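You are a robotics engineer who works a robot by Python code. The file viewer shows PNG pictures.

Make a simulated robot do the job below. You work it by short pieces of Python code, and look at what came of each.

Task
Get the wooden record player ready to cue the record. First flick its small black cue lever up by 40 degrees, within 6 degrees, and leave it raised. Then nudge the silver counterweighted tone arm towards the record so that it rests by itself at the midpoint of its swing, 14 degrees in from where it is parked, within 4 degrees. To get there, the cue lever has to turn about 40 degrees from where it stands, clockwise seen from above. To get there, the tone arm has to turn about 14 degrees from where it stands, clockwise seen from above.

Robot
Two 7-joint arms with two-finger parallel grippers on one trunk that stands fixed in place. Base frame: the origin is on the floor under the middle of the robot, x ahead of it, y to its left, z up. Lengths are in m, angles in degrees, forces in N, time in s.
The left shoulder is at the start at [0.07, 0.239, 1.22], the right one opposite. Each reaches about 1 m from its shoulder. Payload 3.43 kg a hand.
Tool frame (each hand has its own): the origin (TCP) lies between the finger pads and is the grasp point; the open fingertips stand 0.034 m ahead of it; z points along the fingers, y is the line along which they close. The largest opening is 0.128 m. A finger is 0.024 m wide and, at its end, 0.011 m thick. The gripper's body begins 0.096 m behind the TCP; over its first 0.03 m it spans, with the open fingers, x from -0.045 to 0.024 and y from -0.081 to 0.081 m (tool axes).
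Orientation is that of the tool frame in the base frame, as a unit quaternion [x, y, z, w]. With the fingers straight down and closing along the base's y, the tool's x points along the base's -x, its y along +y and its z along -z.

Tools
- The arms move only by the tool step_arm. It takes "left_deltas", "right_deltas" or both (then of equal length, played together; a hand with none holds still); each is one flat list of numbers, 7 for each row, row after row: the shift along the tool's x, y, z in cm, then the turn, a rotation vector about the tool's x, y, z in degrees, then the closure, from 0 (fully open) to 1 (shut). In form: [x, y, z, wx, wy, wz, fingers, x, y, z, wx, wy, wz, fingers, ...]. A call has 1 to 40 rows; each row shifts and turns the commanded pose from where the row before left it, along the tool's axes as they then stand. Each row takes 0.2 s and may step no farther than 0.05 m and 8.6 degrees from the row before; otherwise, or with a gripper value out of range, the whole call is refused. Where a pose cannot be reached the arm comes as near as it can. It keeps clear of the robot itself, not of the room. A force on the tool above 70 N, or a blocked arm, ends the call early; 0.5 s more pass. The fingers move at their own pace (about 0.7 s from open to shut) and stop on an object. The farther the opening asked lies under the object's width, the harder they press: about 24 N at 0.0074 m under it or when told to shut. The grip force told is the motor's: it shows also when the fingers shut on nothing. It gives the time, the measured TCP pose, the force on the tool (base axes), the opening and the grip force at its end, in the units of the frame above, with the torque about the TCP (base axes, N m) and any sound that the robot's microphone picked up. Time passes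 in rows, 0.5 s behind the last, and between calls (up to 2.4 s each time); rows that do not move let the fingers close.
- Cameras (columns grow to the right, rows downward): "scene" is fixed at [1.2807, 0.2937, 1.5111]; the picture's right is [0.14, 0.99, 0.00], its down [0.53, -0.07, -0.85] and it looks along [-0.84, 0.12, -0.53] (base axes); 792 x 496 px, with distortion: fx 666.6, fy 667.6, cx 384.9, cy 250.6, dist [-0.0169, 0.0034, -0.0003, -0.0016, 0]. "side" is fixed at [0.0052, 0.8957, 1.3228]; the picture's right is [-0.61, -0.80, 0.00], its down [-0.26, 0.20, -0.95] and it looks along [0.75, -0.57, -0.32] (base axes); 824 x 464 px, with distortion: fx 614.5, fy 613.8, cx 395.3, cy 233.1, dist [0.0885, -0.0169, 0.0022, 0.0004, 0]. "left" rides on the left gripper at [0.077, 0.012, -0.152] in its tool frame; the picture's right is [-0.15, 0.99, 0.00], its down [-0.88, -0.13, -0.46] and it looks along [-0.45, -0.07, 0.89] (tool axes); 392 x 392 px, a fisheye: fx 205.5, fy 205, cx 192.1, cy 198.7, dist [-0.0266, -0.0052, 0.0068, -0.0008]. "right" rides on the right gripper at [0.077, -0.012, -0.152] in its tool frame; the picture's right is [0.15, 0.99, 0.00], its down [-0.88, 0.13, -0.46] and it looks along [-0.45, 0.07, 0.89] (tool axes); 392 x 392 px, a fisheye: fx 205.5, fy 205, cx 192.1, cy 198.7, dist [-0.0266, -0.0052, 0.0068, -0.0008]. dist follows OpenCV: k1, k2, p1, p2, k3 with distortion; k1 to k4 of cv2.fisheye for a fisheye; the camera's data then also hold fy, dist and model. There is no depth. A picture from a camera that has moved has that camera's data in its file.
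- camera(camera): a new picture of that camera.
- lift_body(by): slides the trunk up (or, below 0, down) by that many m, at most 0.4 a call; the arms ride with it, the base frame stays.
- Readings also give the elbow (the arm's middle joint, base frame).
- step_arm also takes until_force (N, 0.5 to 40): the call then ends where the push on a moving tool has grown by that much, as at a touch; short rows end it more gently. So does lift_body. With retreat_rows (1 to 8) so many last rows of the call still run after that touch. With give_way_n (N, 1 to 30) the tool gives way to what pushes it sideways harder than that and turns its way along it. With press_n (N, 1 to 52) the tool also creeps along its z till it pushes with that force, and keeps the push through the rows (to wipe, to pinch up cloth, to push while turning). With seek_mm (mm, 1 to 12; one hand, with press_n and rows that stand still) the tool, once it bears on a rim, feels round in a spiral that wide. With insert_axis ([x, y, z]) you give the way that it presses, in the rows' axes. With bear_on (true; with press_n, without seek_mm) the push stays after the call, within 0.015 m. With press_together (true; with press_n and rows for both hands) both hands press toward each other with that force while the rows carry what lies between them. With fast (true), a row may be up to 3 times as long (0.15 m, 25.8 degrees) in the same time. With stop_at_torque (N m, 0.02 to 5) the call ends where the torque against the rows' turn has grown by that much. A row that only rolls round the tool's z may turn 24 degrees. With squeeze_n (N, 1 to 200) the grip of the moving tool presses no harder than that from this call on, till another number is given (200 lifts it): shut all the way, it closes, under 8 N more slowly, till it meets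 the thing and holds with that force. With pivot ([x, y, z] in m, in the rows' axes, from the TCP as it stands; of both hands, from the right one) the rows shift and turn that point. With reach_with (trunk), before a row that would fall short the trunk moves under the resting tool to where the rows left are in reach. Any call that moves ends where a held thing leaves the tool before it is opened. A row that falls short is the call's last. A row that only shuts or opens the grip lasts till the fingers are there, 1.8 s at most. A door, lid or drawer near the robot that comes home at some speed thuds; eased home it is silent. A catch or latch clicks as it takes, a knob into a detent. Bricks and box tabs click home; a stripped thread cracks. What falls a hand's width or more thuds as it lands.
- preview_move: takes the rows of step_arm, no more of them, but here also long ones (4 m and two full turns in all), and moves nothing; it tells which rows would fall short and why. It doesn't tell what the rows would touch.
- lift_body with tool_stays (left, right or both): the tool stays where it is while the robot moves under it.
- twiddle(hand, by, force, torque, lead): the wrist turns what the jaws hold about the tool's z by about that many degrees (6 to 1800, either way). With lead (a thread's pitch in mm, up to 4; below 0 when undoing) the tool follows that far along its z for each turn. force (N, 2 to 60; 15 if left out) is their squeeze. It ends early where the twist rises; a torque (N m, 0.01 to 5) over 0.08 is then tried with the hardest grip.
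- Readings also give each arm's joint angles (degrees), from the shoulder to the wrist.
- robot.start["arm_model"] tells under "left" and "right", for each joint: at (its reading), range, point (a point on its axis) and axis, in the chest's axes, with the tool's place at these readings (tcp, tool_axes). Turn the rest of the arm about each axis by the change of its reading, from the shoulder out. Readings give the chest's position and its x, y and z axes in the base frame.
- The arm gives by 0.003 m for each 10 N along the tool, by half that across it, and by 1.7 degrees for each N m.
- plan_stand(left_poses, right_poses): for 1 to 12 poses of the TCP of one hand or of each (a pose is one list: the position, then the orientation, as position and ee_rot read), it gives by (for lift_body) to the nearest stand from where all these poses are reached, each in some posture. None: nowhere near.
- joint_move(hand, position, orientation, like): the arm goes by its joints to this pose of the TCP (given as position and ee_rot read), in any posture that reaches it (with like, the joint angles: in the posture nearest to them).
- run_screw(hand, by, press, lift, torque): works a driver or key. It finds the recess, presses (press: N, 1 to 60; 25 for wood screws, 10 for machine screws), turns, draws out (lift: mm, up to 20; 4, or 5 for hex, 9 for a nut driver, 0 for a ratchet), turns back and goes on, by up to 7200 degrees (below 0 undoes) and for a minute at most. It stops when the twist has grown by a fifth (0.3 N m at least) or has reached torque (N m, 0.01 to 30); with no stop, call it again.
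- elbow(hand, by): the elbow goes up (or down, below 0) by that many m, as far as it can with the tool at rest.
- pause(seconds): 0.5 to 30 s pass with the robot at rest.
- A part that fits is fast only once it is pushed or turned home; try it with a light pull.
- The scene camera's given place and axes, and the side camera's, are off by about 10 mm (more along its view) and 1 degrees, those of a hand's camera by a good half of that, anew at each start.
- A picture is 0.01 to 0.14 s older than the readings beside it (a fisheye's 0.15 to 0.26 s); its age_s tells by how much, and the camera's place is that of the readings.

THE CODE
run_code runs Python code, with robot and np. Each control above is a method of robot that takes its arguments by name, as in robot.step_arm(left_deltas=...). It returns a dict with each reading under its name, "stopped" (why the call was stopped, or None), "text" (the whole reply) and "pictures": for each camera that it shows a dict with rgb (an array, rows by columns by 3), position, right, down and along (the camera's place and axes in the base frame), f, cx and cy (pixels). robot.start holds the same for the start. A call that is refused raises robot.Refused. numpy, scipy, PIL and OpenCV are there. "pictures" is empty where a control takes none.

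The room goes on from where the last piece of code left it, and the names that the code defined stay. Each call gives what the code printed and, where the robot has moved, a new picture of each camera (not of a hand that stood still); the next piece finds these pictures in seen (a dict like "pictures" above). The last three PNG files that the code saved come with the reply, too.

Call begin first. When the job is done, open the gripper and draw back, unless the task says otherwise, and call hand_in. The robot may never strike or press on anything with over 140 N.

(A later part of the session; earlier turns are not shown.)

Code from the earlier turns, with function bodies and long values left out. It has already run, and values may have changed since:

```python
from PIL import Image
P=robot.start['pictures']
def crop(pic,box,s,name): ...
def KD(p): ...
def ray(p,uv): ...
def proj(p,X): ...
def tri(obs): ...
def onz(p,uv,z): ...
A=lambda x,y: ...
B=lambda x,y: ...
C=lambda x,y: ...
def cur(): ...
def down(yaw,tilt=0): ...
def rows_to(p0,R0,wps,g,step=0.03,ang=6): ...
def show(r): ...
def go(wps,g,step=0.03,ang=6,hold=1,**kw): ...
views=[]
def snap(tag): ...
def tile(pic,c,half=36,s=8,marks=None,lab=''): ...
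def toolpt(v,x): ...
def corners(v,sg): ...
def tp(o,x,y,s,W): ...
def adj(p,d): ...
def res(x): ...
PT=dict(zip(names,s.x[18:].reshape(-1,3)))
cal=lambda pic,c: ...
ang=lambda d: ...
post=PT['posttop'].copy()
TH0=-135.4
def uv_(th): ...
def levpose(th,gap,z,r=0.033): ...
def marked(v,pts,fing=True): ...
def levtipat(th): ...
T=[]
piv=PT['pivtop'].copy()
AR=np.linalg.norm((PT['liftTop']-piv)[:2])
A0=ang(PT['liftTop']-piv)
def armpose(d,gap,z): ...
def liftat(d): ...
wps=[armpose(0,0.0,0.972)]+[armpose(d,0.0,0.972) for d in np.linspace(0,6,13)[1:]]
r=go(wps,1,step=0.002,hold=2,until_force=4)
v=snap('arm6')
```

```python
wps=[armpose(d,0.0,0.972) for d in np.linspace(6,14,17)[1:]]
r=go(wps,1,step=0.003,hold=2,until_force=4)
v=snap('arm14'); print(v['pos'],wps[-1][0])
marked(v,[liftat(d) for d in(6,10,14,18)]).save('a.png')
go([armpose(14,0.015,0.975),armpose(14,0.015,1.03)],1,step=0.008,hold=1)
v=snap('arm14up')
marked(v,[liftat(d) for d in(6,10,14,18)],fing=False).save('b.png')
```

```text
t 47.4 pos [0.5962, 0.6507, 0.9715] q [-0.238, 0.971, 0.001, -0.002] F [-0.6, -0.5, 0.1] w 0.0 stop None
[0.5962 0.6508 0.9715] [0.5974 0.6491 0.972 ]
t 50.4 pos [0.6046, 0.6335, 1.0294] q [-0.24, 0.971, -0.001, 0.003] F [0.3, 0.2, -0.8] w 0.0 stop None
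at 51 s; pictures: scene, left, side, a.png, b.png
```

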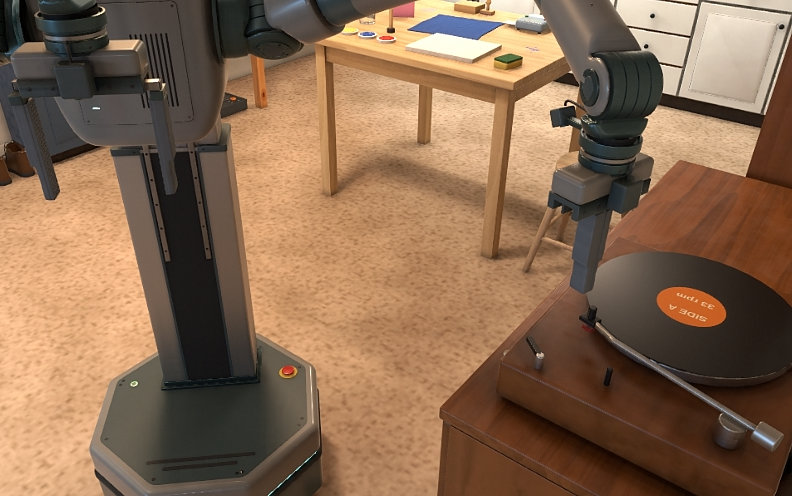

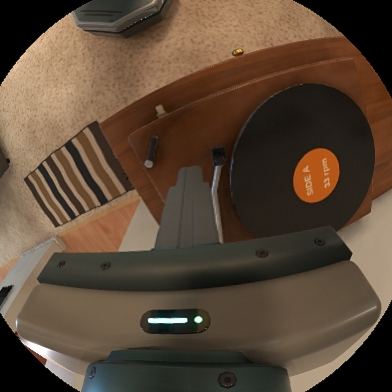

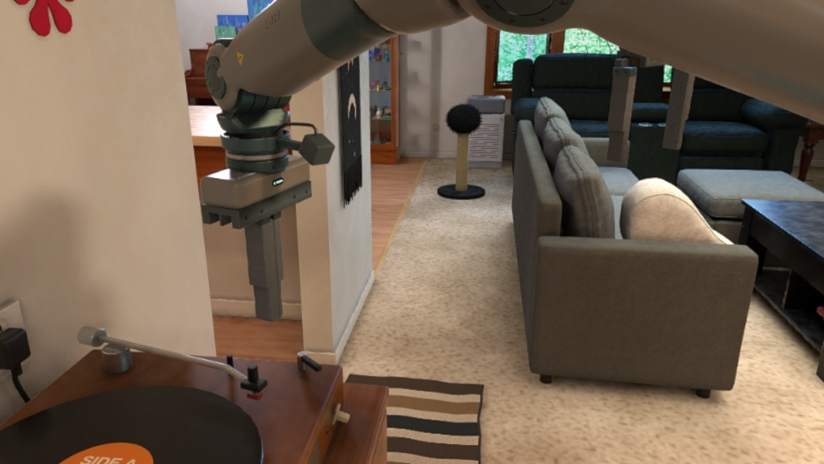

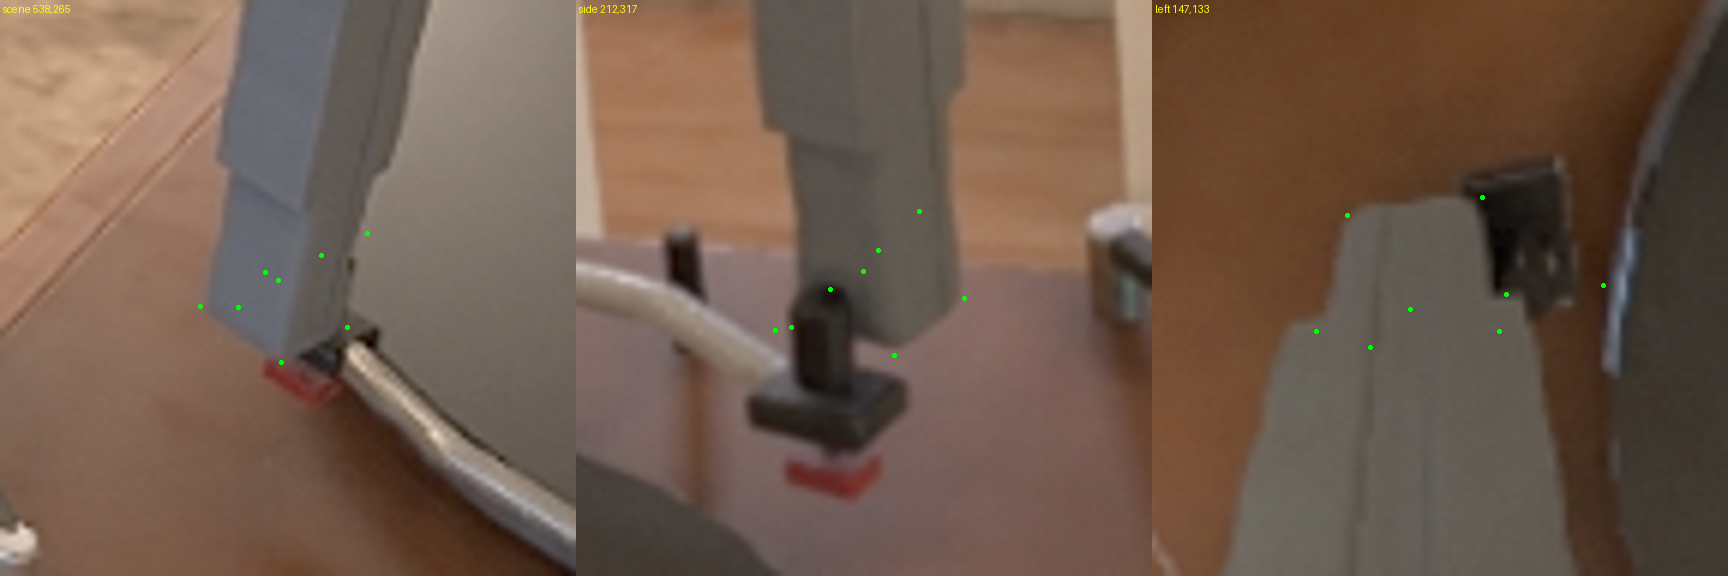

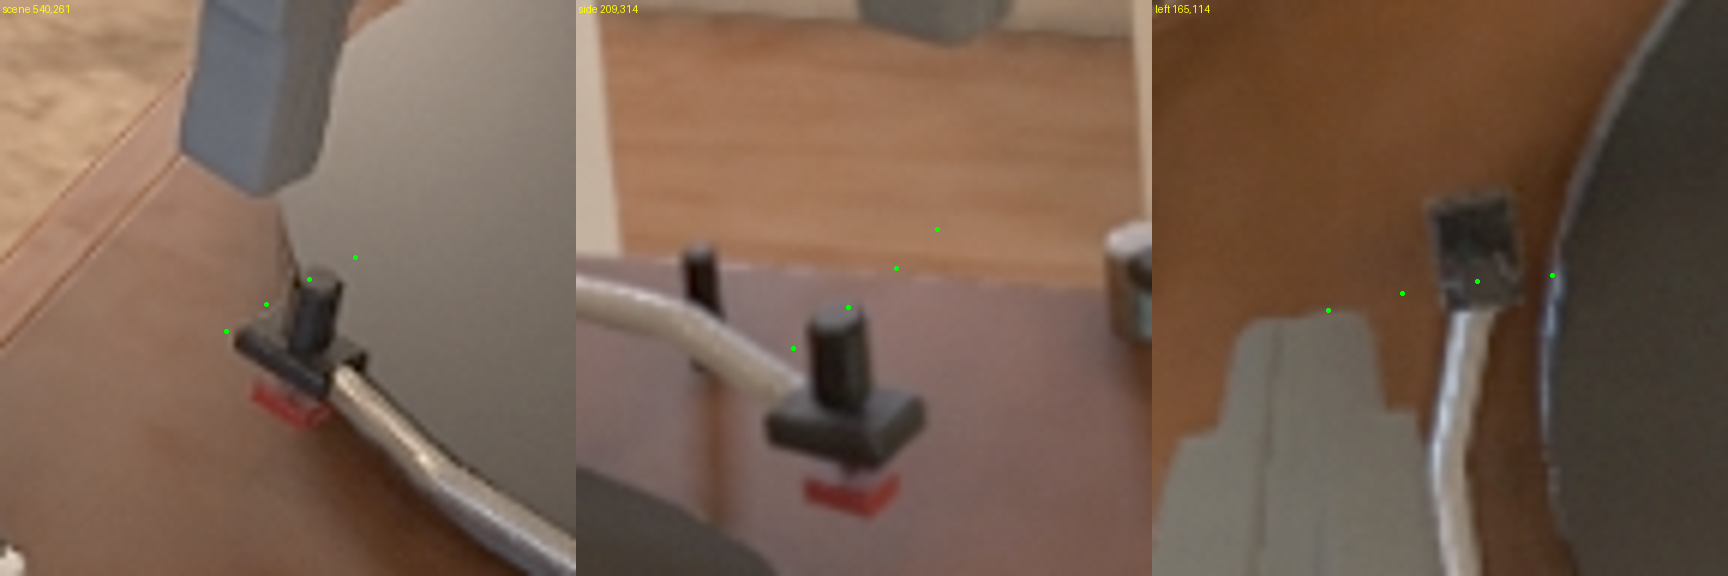

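```python
go([([0.60,0.61,1.10],down(30))],1,hold=0)
go([([0.42,0.46,1.16],down(0))],0,hold=3)
robot.pause(seconds=8)
v=snap('end')
pts=[liftat(d) for d in(0,10,14,18)]+[levtipat(TH0-d) for d in (0,34,40,46)]+[post]
T=[];og={}
for c in('scene','side'):
    p=cal(v[c],c); m=proj(p,np.array(pts)); t,og[c]=tile(p,m.mean(0),56,7,marks=m,lab=c);T.append(t)
Image.fromarray(np.hstack(T)).save('a.png')
d=np.abs(v['scene']['rgb'].astype(int)-P['scene']['rgb'].astype(int)).max(2)
Image.fromarray(np.clip(d*3,0,255).astype(np.uint8)).save('b.png')
for c,o,xy in (('scene',(540,261),(318,279)),('side',(209,314),(835,317))):
    X=onz(cal(v[c],c),tp(o,*xy,6,576),PT['liftTop'][2]); print(c,'arm',A0-ang(X-piv))
```

```text
t 52.2 pos [0.6016, 0.6112, 1.0994] q [-0.257, 0.966, 0.003, 0.0] F [-0.4, -0.2, 0.5] w 0.0 stop None
t 54.6 pos [0.4188, 0.4585, 1.1608] q [-0.002, 1.0, -0.001, 0.002] F [-0.2, -0.3, -0.8] w 0.1281 stop None
scene arm 14.4544562222803
side arm 14.950916394199481
at 63 s; pictures: scene, left, side, a.png, b.png
```

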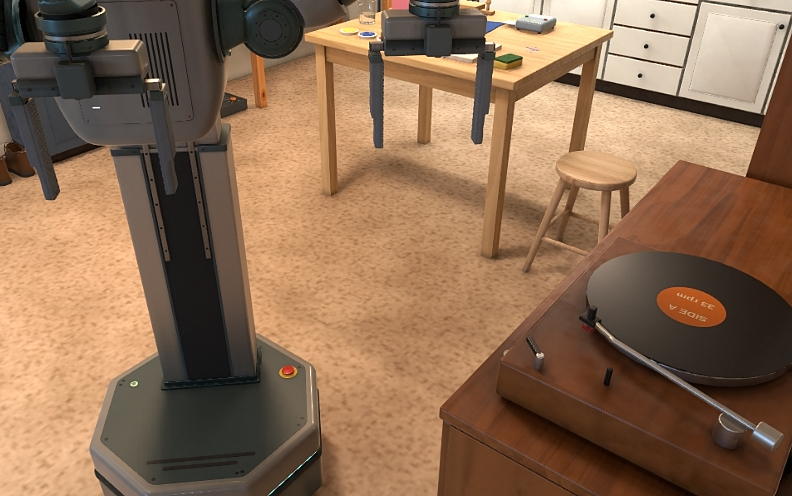

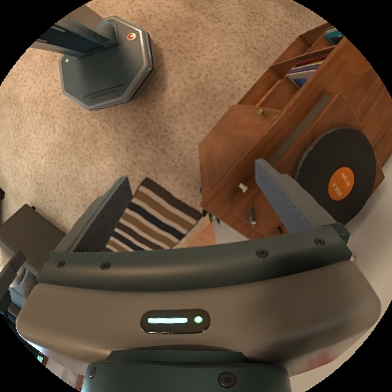

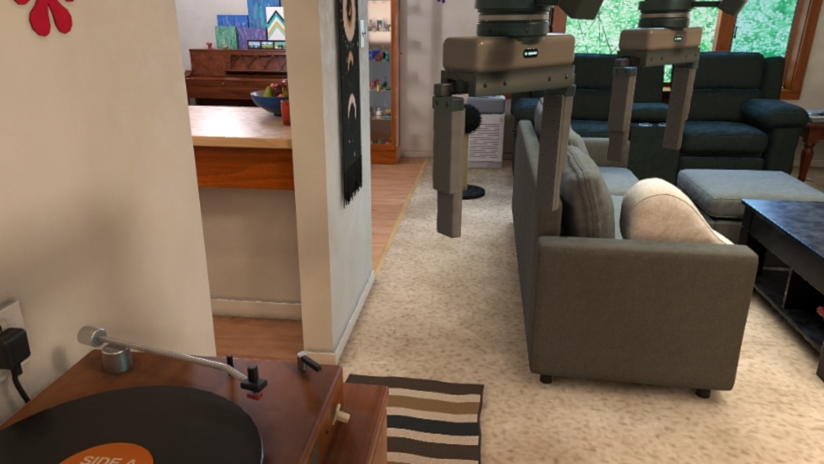

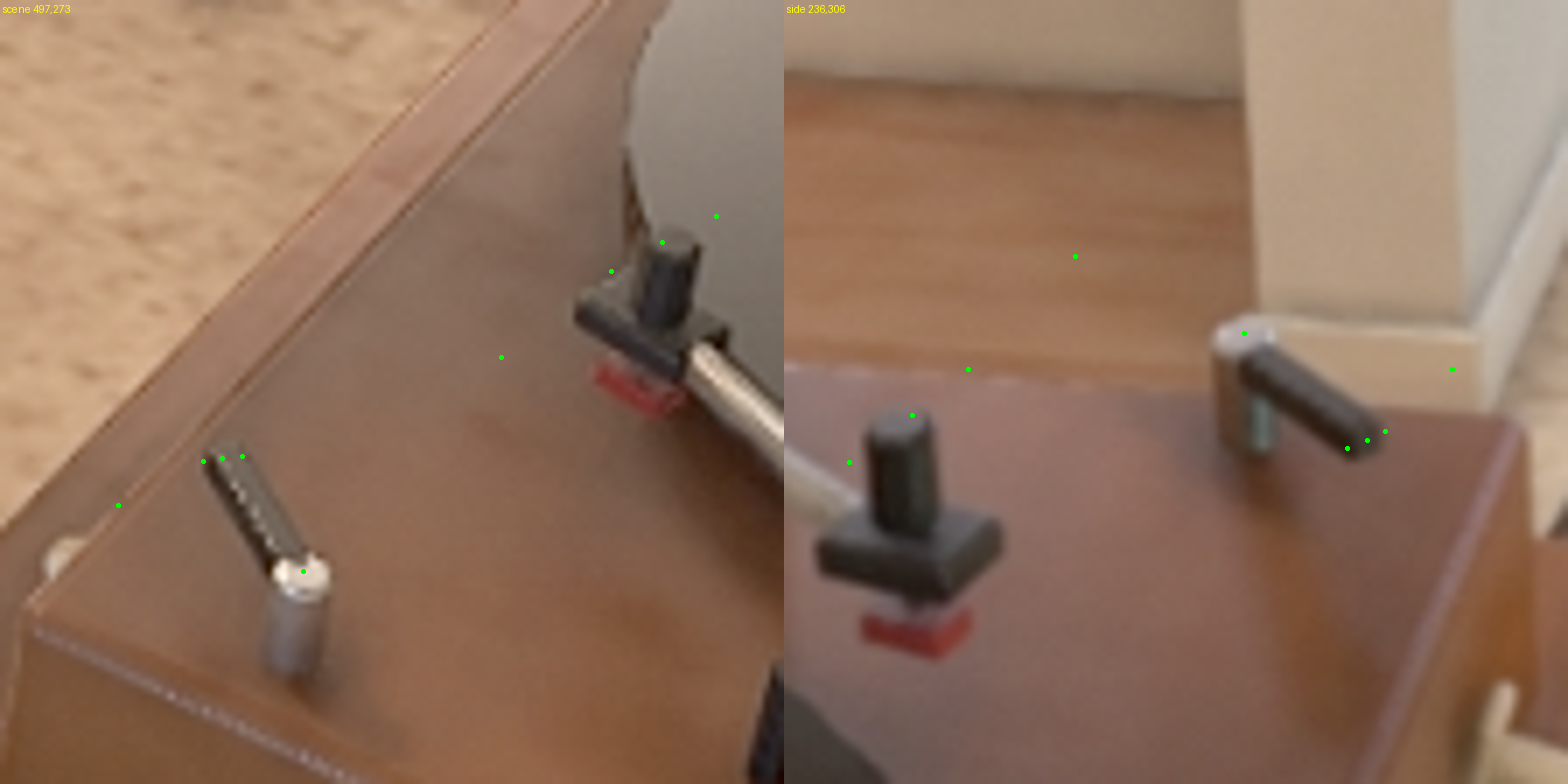

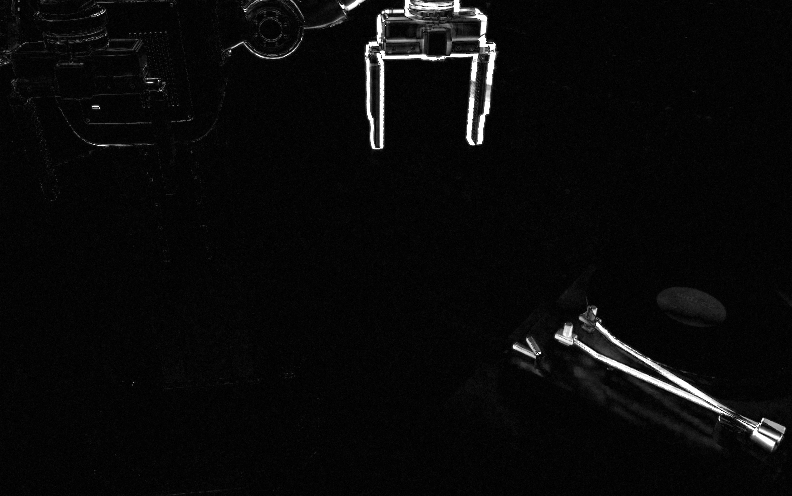

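Request:
hand_in()

```text
Handed in.
```

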